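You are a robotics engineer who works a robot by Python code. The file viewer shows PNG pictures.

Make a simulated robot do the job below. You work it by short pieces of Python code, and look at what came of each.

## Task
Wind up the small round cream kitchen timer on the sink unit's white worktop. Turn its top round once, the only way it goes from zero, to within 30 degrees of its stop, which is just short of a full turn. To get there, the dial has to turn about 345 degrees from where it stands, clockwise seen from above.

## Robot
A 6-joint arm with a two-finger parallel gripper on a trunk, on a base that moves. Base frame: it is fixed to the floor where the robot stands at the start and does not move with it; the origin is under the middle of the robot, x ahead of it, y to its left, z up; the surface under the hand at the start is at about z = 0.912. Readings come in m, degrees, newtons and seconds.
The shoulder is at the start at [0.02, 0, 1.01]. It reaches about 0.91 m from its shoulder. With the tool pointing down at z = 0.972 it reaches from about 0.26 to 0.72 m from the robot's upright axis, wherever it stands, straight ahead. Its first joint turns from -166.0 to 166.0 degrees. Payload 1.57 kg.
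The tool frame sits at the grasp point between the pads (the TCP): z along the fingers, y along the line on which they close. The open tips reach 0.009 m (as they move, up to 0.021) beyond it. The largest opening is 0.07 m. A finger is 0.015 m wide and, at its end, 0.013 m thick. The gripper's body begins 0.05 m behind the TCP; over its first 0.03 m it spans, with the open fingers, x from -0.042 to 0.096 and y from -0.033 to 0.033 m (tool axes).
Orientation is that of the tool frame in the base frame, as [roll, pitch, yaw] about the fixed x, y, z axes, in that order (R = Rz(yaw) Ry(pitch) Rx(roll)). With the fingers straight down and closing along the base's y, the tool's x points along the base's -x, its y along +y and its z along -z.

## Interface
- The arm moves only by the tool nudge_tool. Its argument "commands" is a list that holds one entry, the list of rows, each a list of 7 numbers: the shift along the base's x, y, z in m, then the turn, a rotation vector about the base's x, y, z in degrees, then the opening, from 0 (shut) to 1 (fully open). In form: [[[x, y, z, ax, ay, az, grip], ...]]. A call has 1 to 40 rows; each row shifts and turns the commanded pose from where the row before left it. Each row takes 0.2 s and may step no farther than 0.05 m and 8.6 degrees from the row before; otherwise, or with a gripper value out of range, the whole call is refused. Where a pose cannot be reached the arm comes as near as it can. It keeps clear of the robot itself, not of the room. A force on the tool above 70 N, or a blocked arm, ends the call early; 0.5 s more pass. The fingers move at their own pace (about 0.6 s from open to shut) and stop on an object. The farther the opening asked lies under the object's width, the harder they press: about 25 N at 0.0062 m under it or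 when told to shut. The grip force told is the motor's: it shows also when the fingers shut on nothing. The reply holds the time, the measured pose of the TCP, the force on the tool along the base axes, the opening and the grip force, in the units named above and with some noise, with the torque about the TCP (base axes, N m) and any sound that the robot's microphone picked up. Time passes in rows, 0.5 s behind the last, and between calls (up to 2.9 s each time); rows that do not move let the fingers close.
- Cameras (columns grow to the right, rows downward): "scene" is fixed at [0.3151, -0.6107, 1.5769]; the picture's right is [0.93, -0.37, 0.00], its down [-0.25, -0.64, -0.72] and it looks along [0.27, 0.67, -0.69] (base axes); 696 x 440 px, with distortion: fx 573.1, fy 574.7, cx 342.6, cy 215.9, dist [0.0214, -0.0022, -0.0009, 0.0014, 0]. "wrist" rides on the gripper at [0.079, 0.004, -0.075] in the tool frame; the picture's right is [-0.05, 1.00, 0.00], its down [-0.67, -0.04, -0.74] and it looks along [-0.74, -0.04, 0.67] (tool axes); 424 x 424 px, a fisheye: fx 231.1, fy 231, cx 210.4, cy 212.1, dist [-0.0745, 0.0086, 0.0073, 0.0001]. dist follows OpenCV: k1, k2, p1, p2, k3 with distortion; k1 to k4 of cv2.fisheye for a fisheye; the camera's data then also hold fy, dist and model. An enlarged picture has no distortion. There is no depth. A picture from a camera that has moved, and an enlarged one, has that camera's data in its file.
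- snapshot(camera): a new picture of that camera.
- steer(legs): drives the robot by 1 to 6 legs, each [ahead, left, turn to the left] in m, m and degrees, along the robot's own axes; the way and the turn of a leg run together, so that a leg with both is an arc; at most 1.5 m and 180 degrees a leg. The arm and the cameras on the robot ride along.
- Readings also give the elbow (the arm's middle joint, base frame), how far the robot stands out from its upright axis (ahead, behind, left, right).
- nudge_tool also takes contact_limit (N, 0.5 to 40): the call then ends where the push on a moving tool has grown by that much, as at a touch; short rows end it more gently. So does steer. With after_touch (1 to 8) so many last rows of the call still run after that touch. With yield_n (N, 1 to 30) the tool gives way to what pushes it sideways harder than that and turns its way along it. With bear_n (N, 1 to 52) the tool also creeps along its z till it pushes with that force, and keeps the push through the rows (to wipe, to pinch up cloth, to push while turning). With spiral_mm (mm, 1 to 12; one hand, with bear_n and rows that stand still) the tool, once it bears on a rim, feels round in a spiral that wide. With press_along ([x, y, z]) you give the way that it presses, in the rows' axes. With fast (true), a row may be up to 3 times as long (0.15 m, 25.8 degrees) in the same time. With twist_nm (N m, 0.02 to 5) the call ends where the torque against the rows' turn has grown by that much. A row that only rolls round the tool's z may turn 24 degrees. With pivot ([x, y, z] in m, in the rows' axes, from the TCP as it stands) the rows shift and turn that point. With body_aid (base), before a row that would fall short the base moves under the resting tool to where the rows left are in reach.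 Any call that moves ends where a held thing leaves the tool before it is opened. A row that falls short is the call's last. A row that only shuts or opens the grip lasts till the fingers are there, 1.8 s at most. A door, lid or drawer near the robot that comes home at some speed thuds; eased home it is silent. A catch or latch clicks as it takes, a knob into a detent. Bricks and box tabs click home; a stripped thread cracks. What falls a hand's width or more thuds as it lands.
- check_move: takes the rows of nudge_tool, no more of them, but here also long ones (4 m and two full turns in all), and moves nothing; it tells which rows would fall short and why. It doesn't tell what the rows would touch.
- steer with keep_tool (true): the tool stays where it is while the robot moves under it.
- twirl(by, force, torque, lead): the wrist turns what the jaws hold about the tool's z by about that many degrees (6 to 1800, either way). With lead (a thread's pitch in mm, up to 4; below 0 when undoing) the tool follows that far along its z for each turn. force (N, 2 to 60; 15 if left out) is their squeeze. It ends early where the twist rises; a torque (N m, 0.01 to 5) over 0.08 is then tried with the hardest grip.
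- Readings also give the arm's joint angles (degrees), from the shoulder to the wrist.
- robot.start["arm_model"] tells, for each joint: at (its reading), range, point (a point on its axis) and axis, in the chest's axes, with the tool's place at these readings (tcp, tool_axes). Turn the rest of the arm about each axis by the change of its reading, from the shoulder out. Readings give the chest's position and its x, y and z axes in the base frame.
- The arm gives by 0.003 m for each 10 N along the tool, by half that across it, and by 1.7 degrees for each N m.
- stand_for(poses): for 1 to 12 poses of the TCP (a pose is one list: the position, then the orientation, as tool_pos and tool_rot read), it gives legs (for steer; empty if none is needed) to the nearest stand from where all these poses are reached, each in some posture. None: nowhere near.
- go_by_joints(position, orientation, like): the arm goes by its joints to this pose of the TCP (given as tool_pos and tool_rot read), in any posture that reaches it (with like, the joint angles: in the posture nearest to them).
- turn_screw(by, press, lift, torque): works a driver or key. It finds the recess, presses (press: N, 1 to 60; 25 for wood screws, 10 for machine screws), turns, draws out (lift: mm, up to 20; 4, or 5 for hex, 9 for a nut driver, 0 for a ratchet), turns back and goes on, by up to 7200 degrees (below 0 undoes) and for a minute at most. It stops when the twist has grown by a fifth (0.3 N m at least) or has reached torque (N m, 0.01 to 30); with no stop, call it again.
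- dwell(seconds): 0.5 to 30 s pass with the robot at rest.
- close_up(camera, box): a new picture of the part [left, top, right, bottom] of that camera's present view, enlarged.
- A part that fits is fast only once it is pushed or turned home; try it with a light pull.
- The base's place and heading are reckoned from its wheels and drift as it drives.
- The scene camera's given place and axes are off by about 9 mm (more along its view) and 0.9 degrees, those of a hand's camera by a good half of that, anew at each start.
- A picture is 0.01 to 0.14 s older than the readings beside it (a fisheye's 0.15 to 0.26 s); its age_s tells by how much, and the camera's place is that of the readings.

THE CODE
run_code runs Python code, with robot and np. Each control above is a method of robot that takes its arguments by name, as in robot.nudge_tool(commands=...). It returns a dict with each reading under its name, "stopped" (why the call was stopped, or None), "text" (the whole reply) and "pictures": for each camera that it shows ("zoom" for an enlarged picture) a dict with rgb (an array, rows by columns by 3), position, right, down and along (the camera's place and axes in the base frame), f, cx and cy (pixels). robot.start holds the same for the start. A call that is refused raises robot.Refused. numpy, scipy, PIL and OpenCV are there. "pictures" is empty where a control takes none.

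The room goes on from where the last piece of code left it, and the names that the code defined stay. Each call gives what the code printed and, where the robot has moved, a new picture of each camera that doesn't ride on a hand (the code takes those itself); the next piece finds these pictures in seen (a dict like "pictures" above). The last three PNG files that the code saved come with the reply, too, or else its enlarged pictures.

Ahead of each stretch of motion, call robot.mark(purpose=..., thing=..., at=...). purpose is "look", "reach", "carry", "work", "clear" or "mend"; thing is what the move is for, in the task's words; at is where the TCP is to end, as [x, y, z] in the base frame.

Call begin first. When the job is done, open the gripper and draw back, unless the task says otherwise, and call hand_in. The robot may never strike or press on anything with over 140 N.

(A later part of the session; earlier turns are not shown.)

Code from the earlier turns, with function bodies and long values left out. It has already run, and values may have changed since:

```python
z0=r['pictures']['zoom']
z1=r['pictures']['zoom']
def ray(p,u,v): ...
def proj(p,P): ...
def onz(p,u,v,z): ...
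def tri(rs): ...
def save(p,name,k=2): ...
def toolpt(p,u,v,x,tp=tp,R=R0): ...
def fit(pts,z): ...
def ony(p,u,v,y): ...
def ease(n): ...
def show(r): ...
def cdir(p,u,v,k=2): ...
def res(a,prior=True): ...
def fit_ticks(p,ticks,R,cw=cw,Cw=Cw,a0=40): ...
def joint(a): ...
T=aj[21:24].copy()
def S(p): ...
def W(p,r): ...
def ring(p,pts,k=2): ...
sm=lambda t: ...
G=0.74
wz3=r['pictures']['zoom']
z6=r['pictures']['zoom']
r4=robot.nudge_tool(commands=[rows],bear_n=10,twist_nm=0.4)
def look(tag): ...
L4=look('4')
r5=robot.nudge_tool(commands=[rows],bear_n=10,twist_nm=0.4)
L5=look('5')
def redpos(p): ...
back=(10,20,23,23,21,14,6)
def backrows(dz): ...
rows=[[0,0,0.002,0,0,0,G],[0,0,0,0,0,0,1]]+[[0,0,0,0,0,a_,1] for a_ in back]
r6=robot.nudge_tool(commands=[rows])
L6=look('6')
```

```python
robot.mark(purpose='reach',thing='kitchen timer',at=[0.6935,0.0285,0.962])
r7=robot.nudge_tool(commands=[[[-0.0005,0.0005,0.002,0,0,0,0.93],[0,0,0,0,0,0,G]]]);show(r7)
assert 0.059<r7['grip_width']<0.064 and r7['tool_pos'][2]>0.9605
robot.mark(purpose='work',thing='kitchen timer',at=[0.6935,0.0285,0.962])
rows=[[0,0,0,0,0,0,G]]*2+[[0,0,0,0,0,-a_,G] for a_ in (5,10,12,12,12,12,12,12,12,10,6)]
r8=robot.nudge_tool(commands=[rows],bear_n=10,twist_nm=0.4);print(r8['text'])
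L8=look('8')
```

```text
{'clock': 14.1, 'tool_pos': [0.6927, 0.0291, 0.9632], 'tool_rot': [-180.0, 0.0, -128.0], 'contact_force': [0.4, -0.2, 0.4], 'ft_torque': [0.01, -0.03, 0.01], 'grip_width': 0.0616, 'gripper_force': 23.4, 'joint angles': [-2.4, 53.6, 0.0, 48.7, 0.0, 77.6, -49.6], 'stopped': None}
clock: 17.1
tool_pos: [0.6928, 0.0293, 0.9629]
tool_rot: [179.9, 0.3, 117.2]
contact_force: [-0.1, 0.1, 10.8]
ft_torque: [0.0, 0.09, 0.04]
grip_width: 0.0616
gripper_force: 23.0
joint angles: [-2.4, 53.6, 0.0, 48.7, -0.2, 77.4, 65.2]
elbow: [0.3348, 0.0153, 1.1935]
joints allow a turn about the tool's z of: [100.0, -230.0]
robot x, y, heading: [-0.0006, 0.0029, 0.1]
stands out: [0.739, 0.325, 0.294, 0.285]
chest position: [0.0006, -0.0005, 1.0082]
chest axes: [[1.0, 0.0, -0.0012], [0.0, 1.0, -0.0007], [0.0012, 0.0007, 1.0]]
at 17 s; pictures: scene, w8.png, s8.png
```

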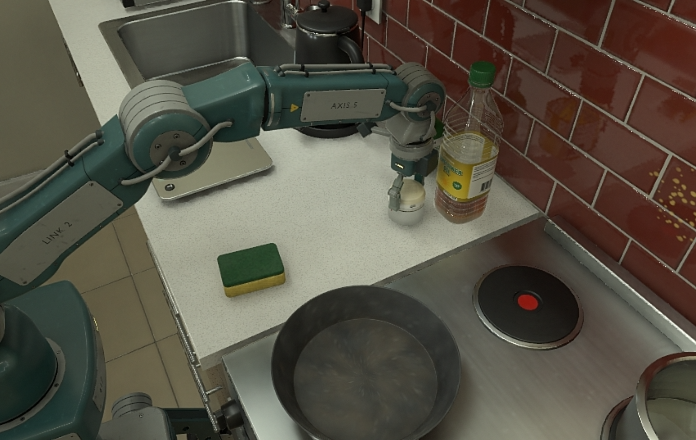

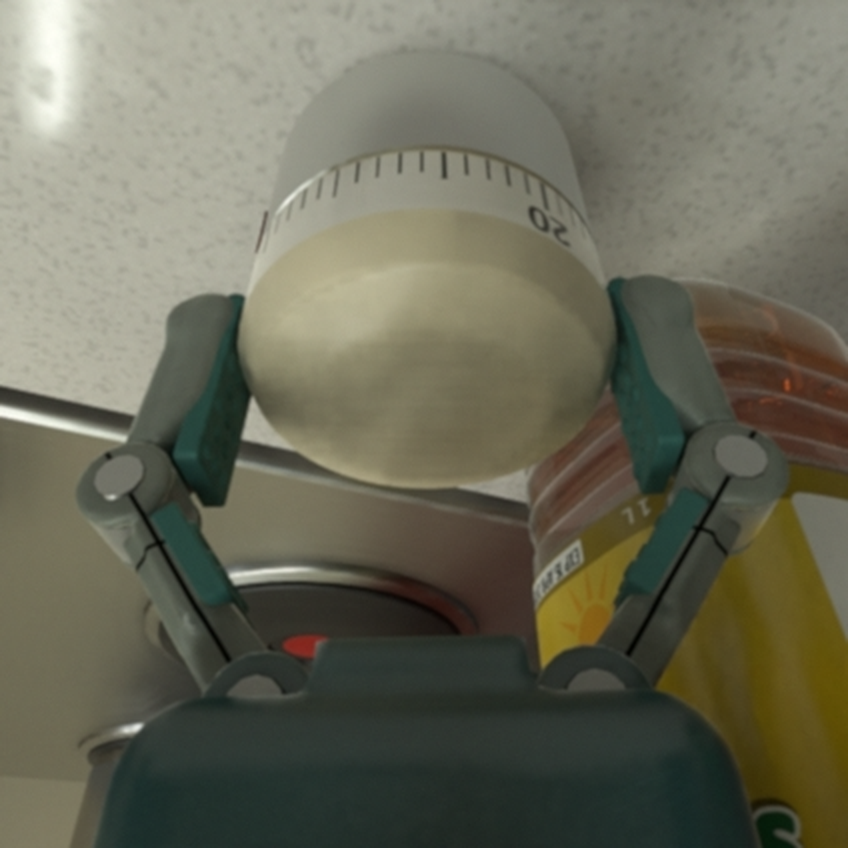

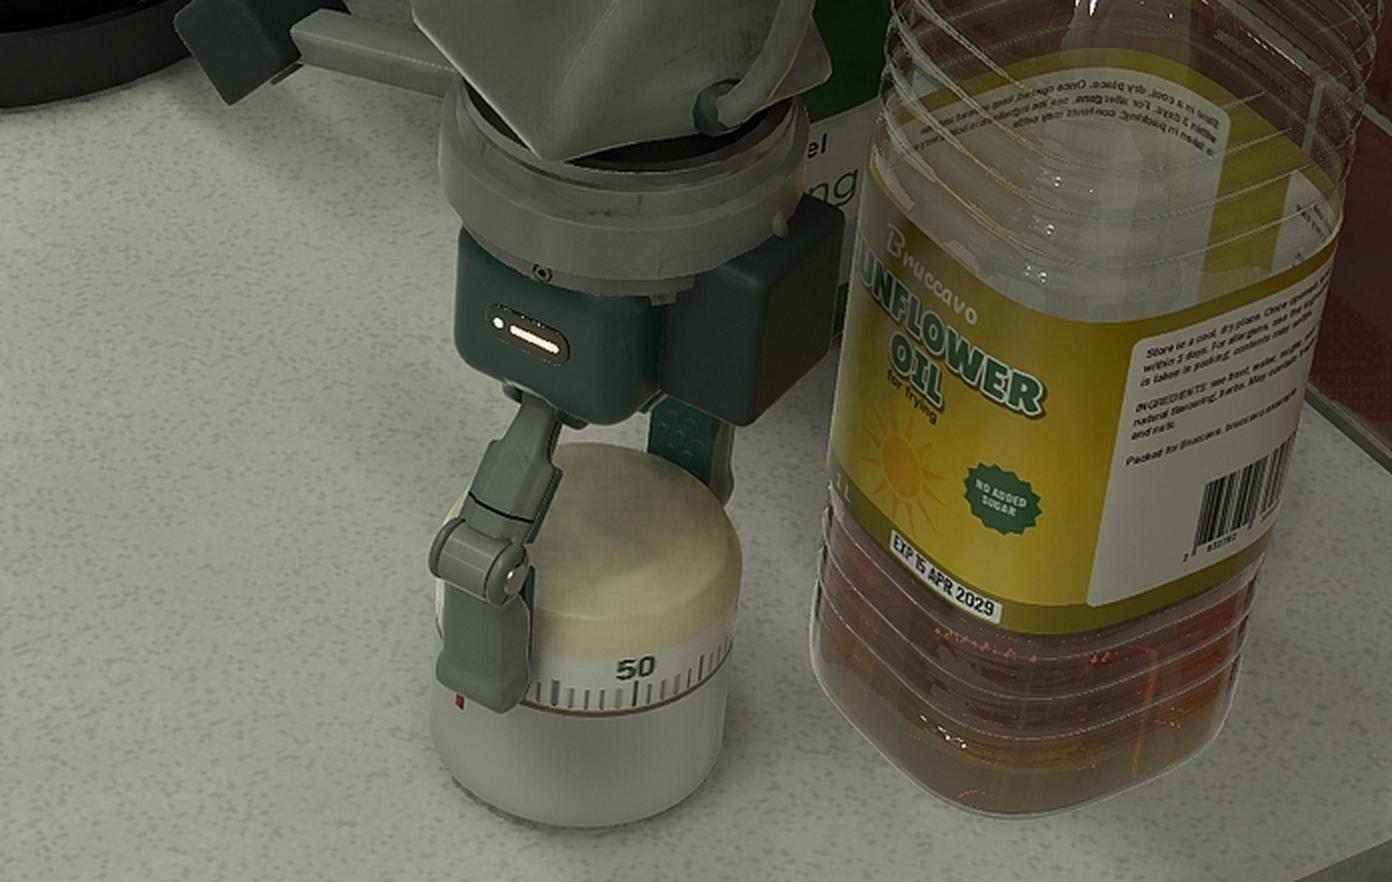

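```python
robot.mark(purpose='reach',thing='kitchen timer',at=[0.693,0.029,0.963])
back=(10,20,23,23,20,13,6)
rows=[[0,0,0.0025,0,0,0,G],[0,0,0,0,0,0,1]]+[[0,0,0,0,0,a_,1] for a_ in back]
r9=robot.nudge_tool(commands=[rows]);print(r9['text'])
dz=float(np.clip(0.9628-r9['tool_pos'][2],-0.003,0.004))
r10=robot.nudge_tool(commands=[[[0,0,dz,0,0,0,0.93],[0,0,0,0,0,0,G]]]);show(r10)
L10=look('10');print(redpos(L10[1]))
```

```text
clock: 19.4
tool_pos: [0.6946, 0.0287, 0.9589]
tool_rot: [180.0, -0.3, -128.0]
contact_force: [-0.4, -0.2, 0.3]
ft_torque: [-0.01, -0.03, 0.0]
grip_width: 0.0701
gripper_force: 0.0
joint angles: [-2.4, 54.0, 0.0, 48.4, -0.2, 77.7, -49.6]
elbow: [0.3371, 0.013, 1.1917]
joints allow a turn about the tool's z of: [220.0, -120.0]
robot x, y, heading: [-0.0006, 0.0029, 0.1]
stands out: [0.739, 0.324, 0.294, 0.285]
chest position: [0.0023, 0.0003, 1.0079]
chest axes: [[1.0, 0.0, -0.0019], [0.0, 1.0, -0.0008], [0.0019, 0.0008, 1.0]]
{'clock': 20.2, 'tool_pos': [0.694, 0.0301, 0.9625], 'tool_rot': [179.8, 0.2, -128.0], 'contact_force': [-1.1, 0.0, 0.1], 'ft_torque': [-0.02, 0.0, -0.01], 'grip_width': 0.0623, 'gripper_force': 22.4, 'joint angles': [-2.3, 53.8, 0.0, 48.2, 0.3, 78.0, -49.7], 'stopped': None}
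[0.6631 0.0255 0.938 ]
at 20 s; pictures: scene, w10.png, s10.png
```

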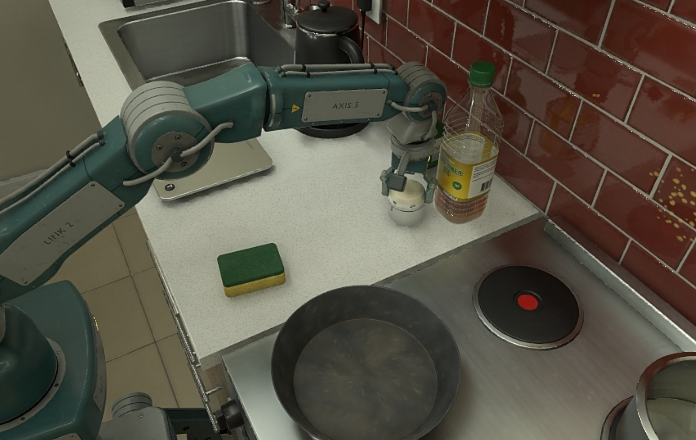

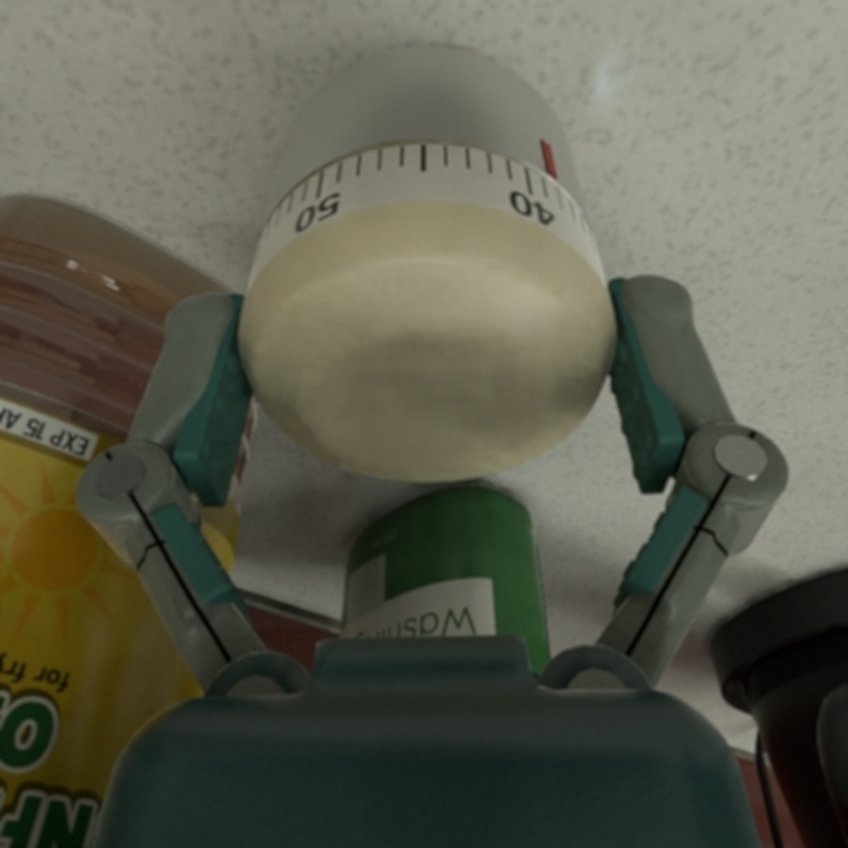

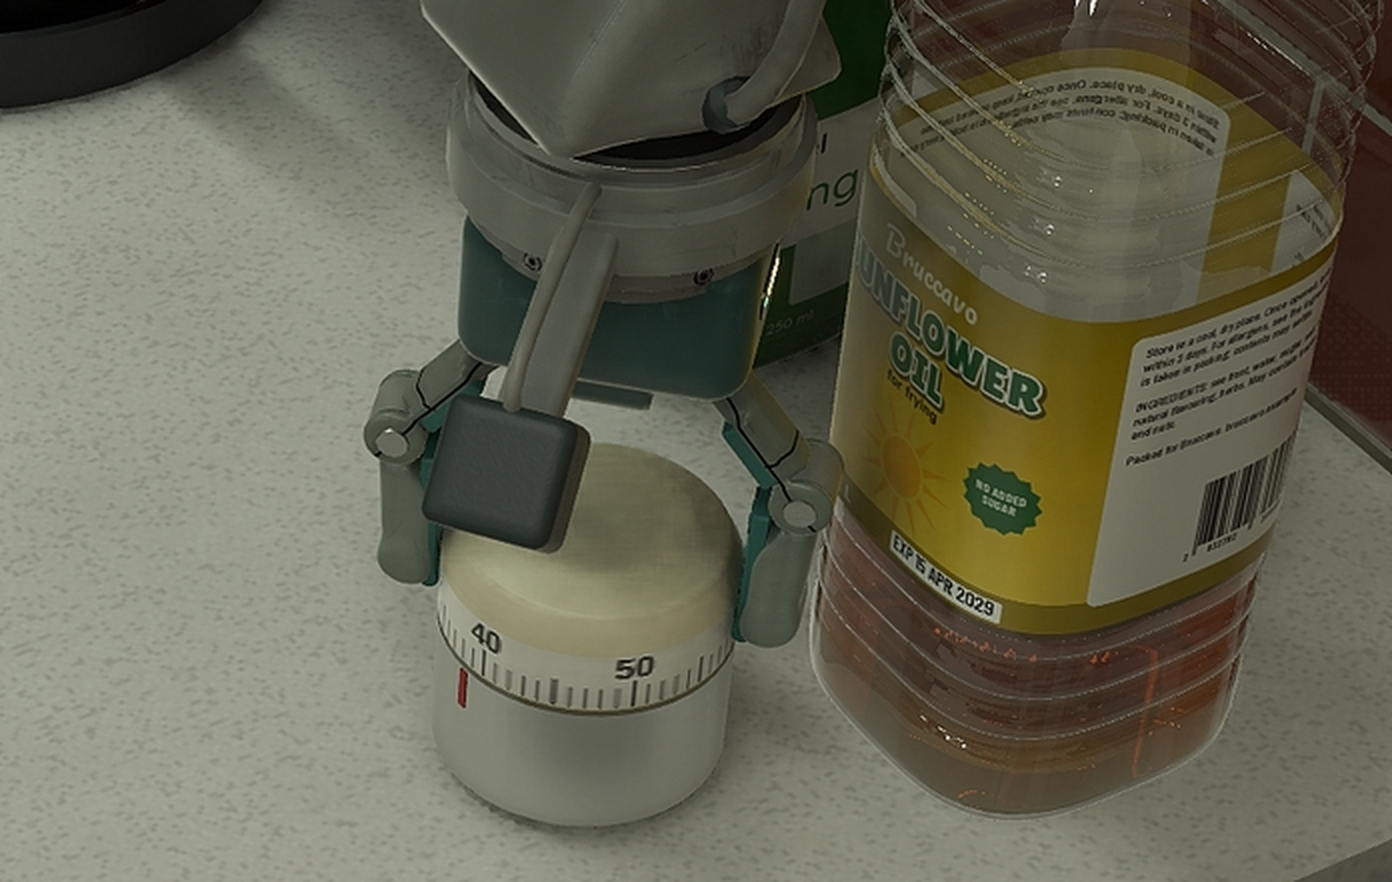

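```python
robot.mark(purpose='work',thing='kitchen timer',at=[0.6935,0.0285,0.962])
st=[5]+[8.4]*11+[7,5,3,1.6];print(sum(st))
rows=[[0,0,0,0,0,0,G]]*2+[[0,0,0,0,0,-a_,G] for a_ in st]
r11=robot.nudge_tool(commands=[rows],bear_n=10,twist_nm=0.15,pivot=[-0.0006,-0.0008,0]);print(r11['text'])
L11=look('11')
```

```text
114.0
clock: 24.1
tool_pos: [0.6932, 0.0276, 0.9623]
tool_rot: [179.9, 0.2, 118.3]
contact_force: [0.9, 1.5, 10.3]
ft_torque: [0.0, 0.12, 0.02]
grip_width: 0.0623
gripper_force: 22.9
joint angles: [-2.3, 53.7, 0.0, 48.4, -0.1, 77.6, 64.0]
elbow: [0.3361, 0.0139, 1.1915]
joints allow a turn about the tool's z of: [100.0, -230.0]
robot x, y, heading: [-0.0006, 0.0029, 0.1]
stands out: [0.739, 0.325, 0.294, 0.285]
chest position: [0.0018, 0.0005, 1.0079]
chest axes: [[1.0, 0.0, -0.0013], [0.0, 1.0, -0.001], [0.0013, 0.001, 1.0]]
at 24 s; pictures: scene, w11.png, s11.png
```

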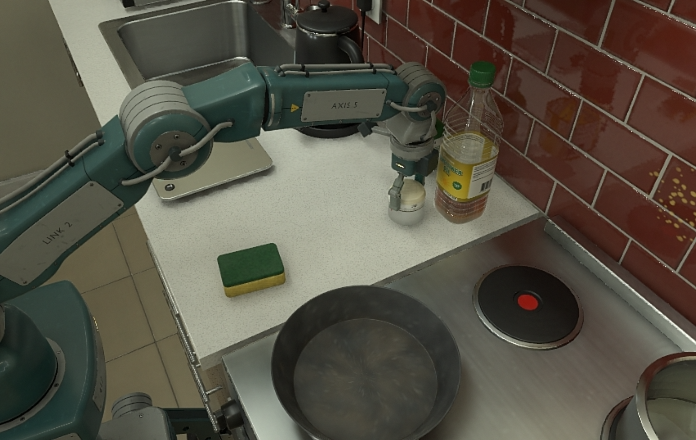

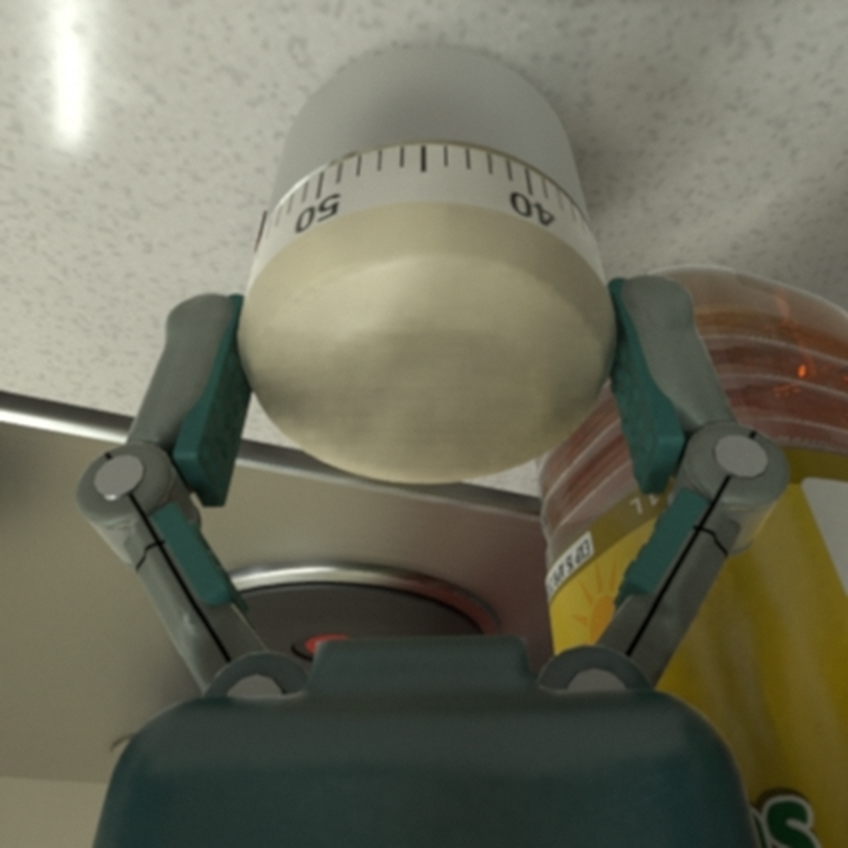

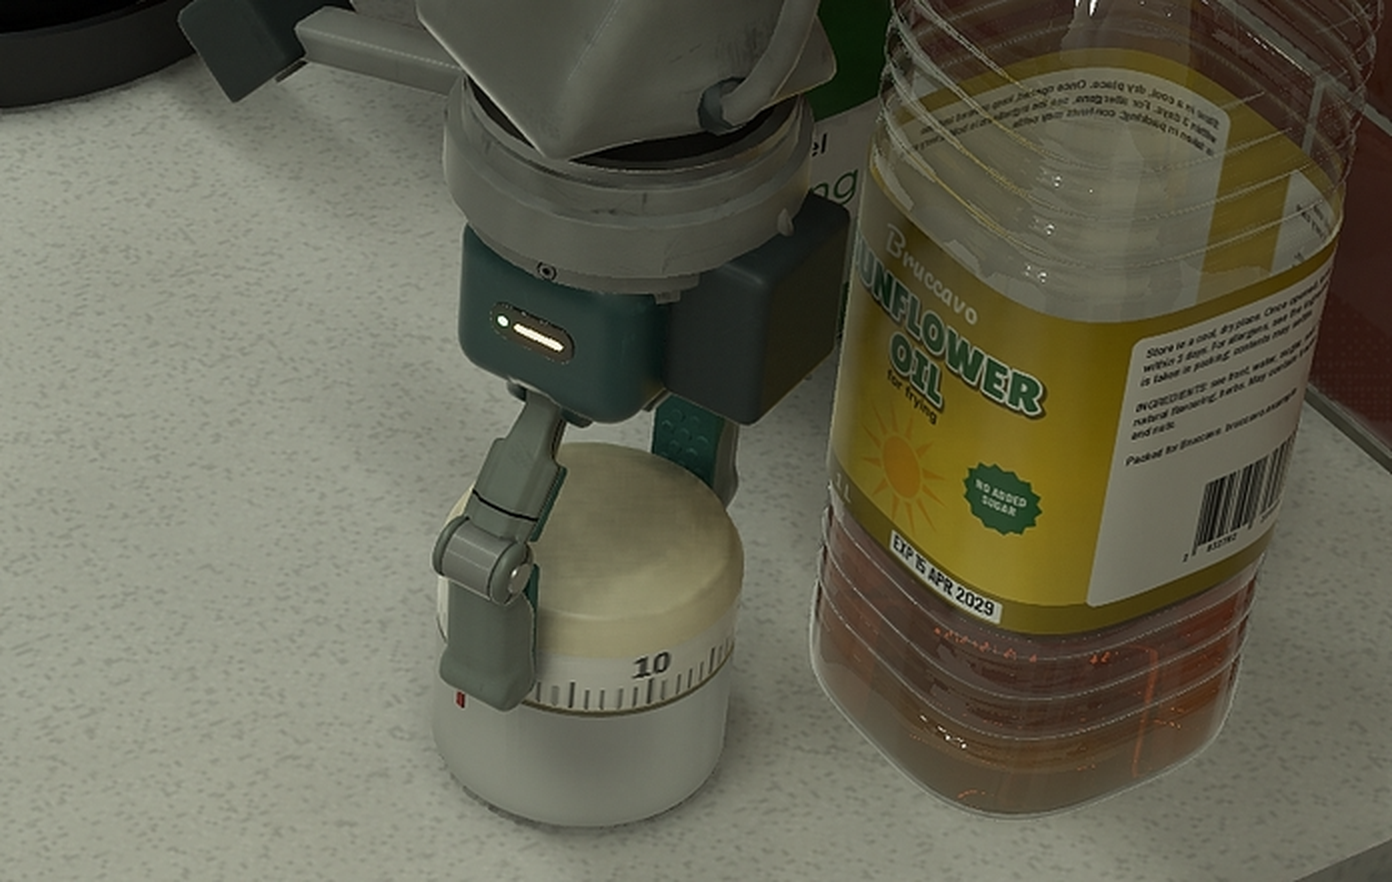

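```python
robot.mark(purpose='clear',thing='kitchen timer',at=[0.593,0.028,1.085])
n=9;t=np.linspace(0,1,n+1);v=sm(t);h=sm((t-0.35)/0.65)
rows=[[0,0,0.003,0,0,0,G],[0,0,0,0,0,0,1]]+[[-0.10*a_,0,0.125*b_,0,0,0,1] for a_,b_ in zip(np.diff(h),np.diff(v))]
r12=robot.nudge_tool(commands=[rows]);print(r12['text'])
ze=robot.close_up(camera='scene',box=[366,165,446,240])['pictures']['zoom'];save(ze,'ze.png')
ze1=robot.close_up(camera='scene',box=[290,40,550,270])['pictures']['zoom'];save(np.hstack([z1['rgb'],ze1['rgb']]),'cmp.png',1)
print(redpos(z0),redpos(ze))
```

```text
clock: 26.9
tool_pos: [0.5925, 0.0269, 1.0841]
tool_rot: [180.0, 0.1, 117.7]
contact_force: [-0.5, -0.5, 0.0]
ft_torque: [-0.03, -0.01, 0.0]
grip_width: 0.0698
gripper_force: 0.1
joint angles: [-2.7, 29.9, 0.0, 70.6, 0.0, 79.4, 64.9]
elbow: [0.2337, 0.0108, 1.3049]
joints allow a turn about the tool's z of: [100.0, -230.0]
robot x, y, heading: [-0.0006, 0.0029, 0.1]
stands out: [0.643, 0.325, 0.294, 0.285]
chest position: [0.0018, 0.0003, 1.0079]
chest axes: [[1.0, 0.0, -0.0015], [0.0, 1.0, -0.0008], [0.0015, 0.0008, 1.0]]
[0.6634 0.0249 0.938 ] [0.6627 0.0251 0.938 ]
at 27 s; pictures: scene, ze.png, cmp.png
```

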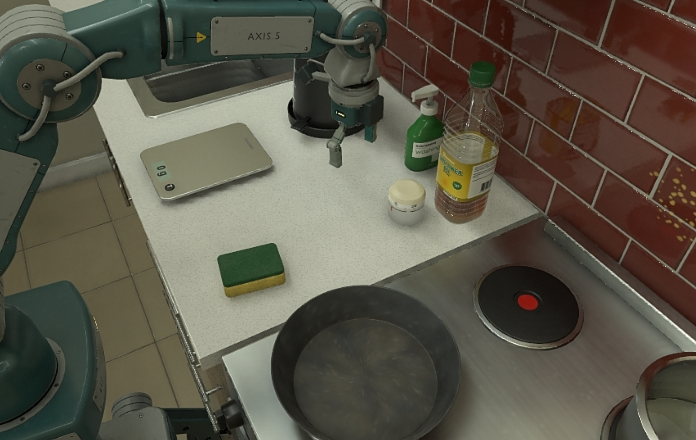

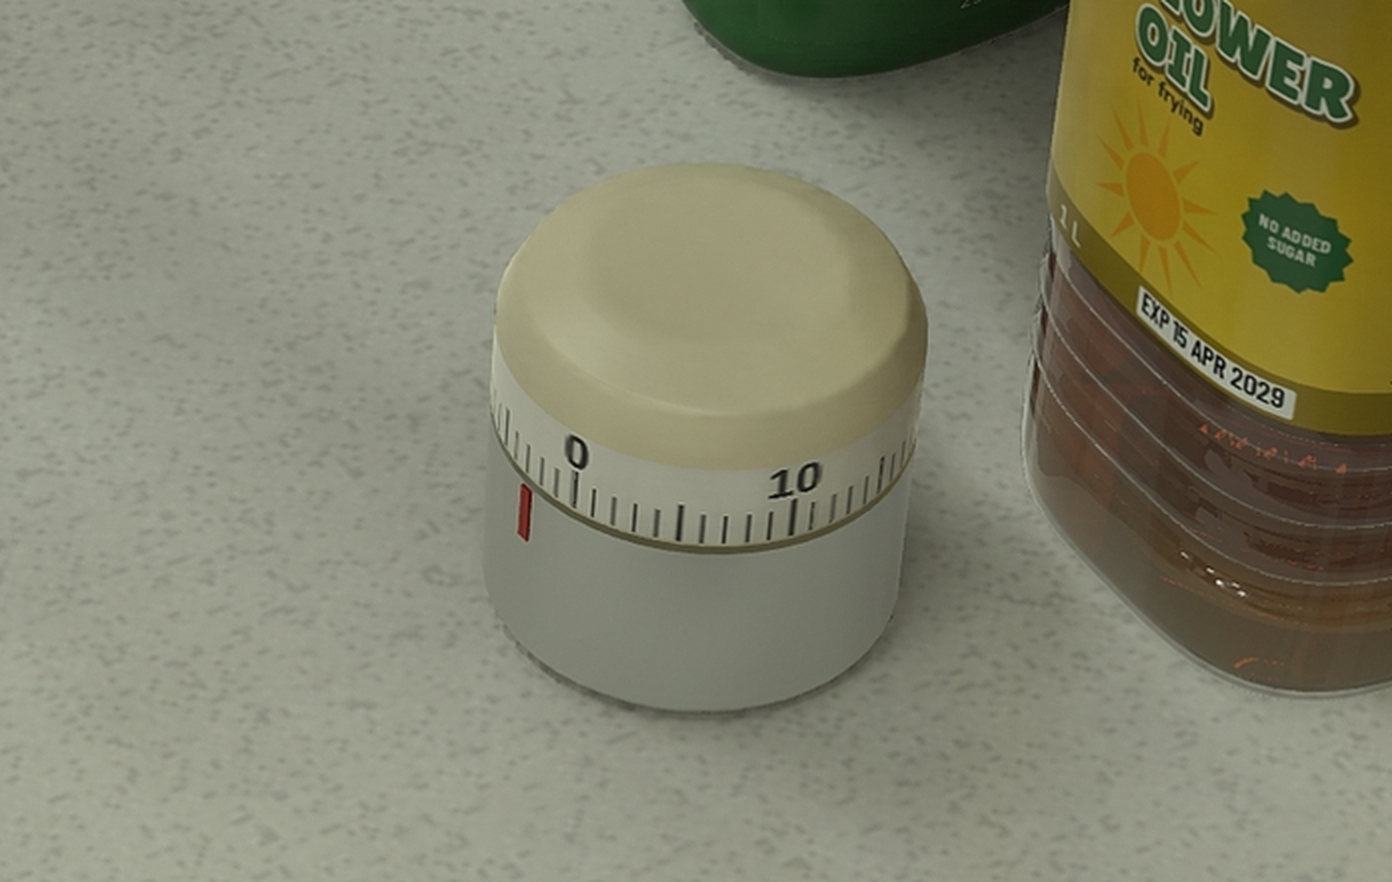

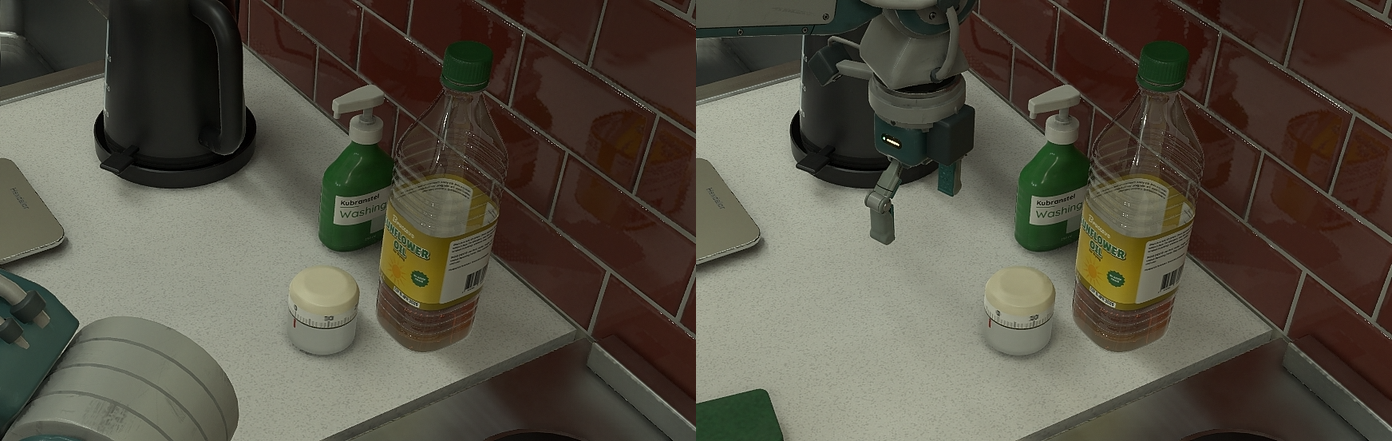

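Request:
hand_in()

```text
Handed in.
```

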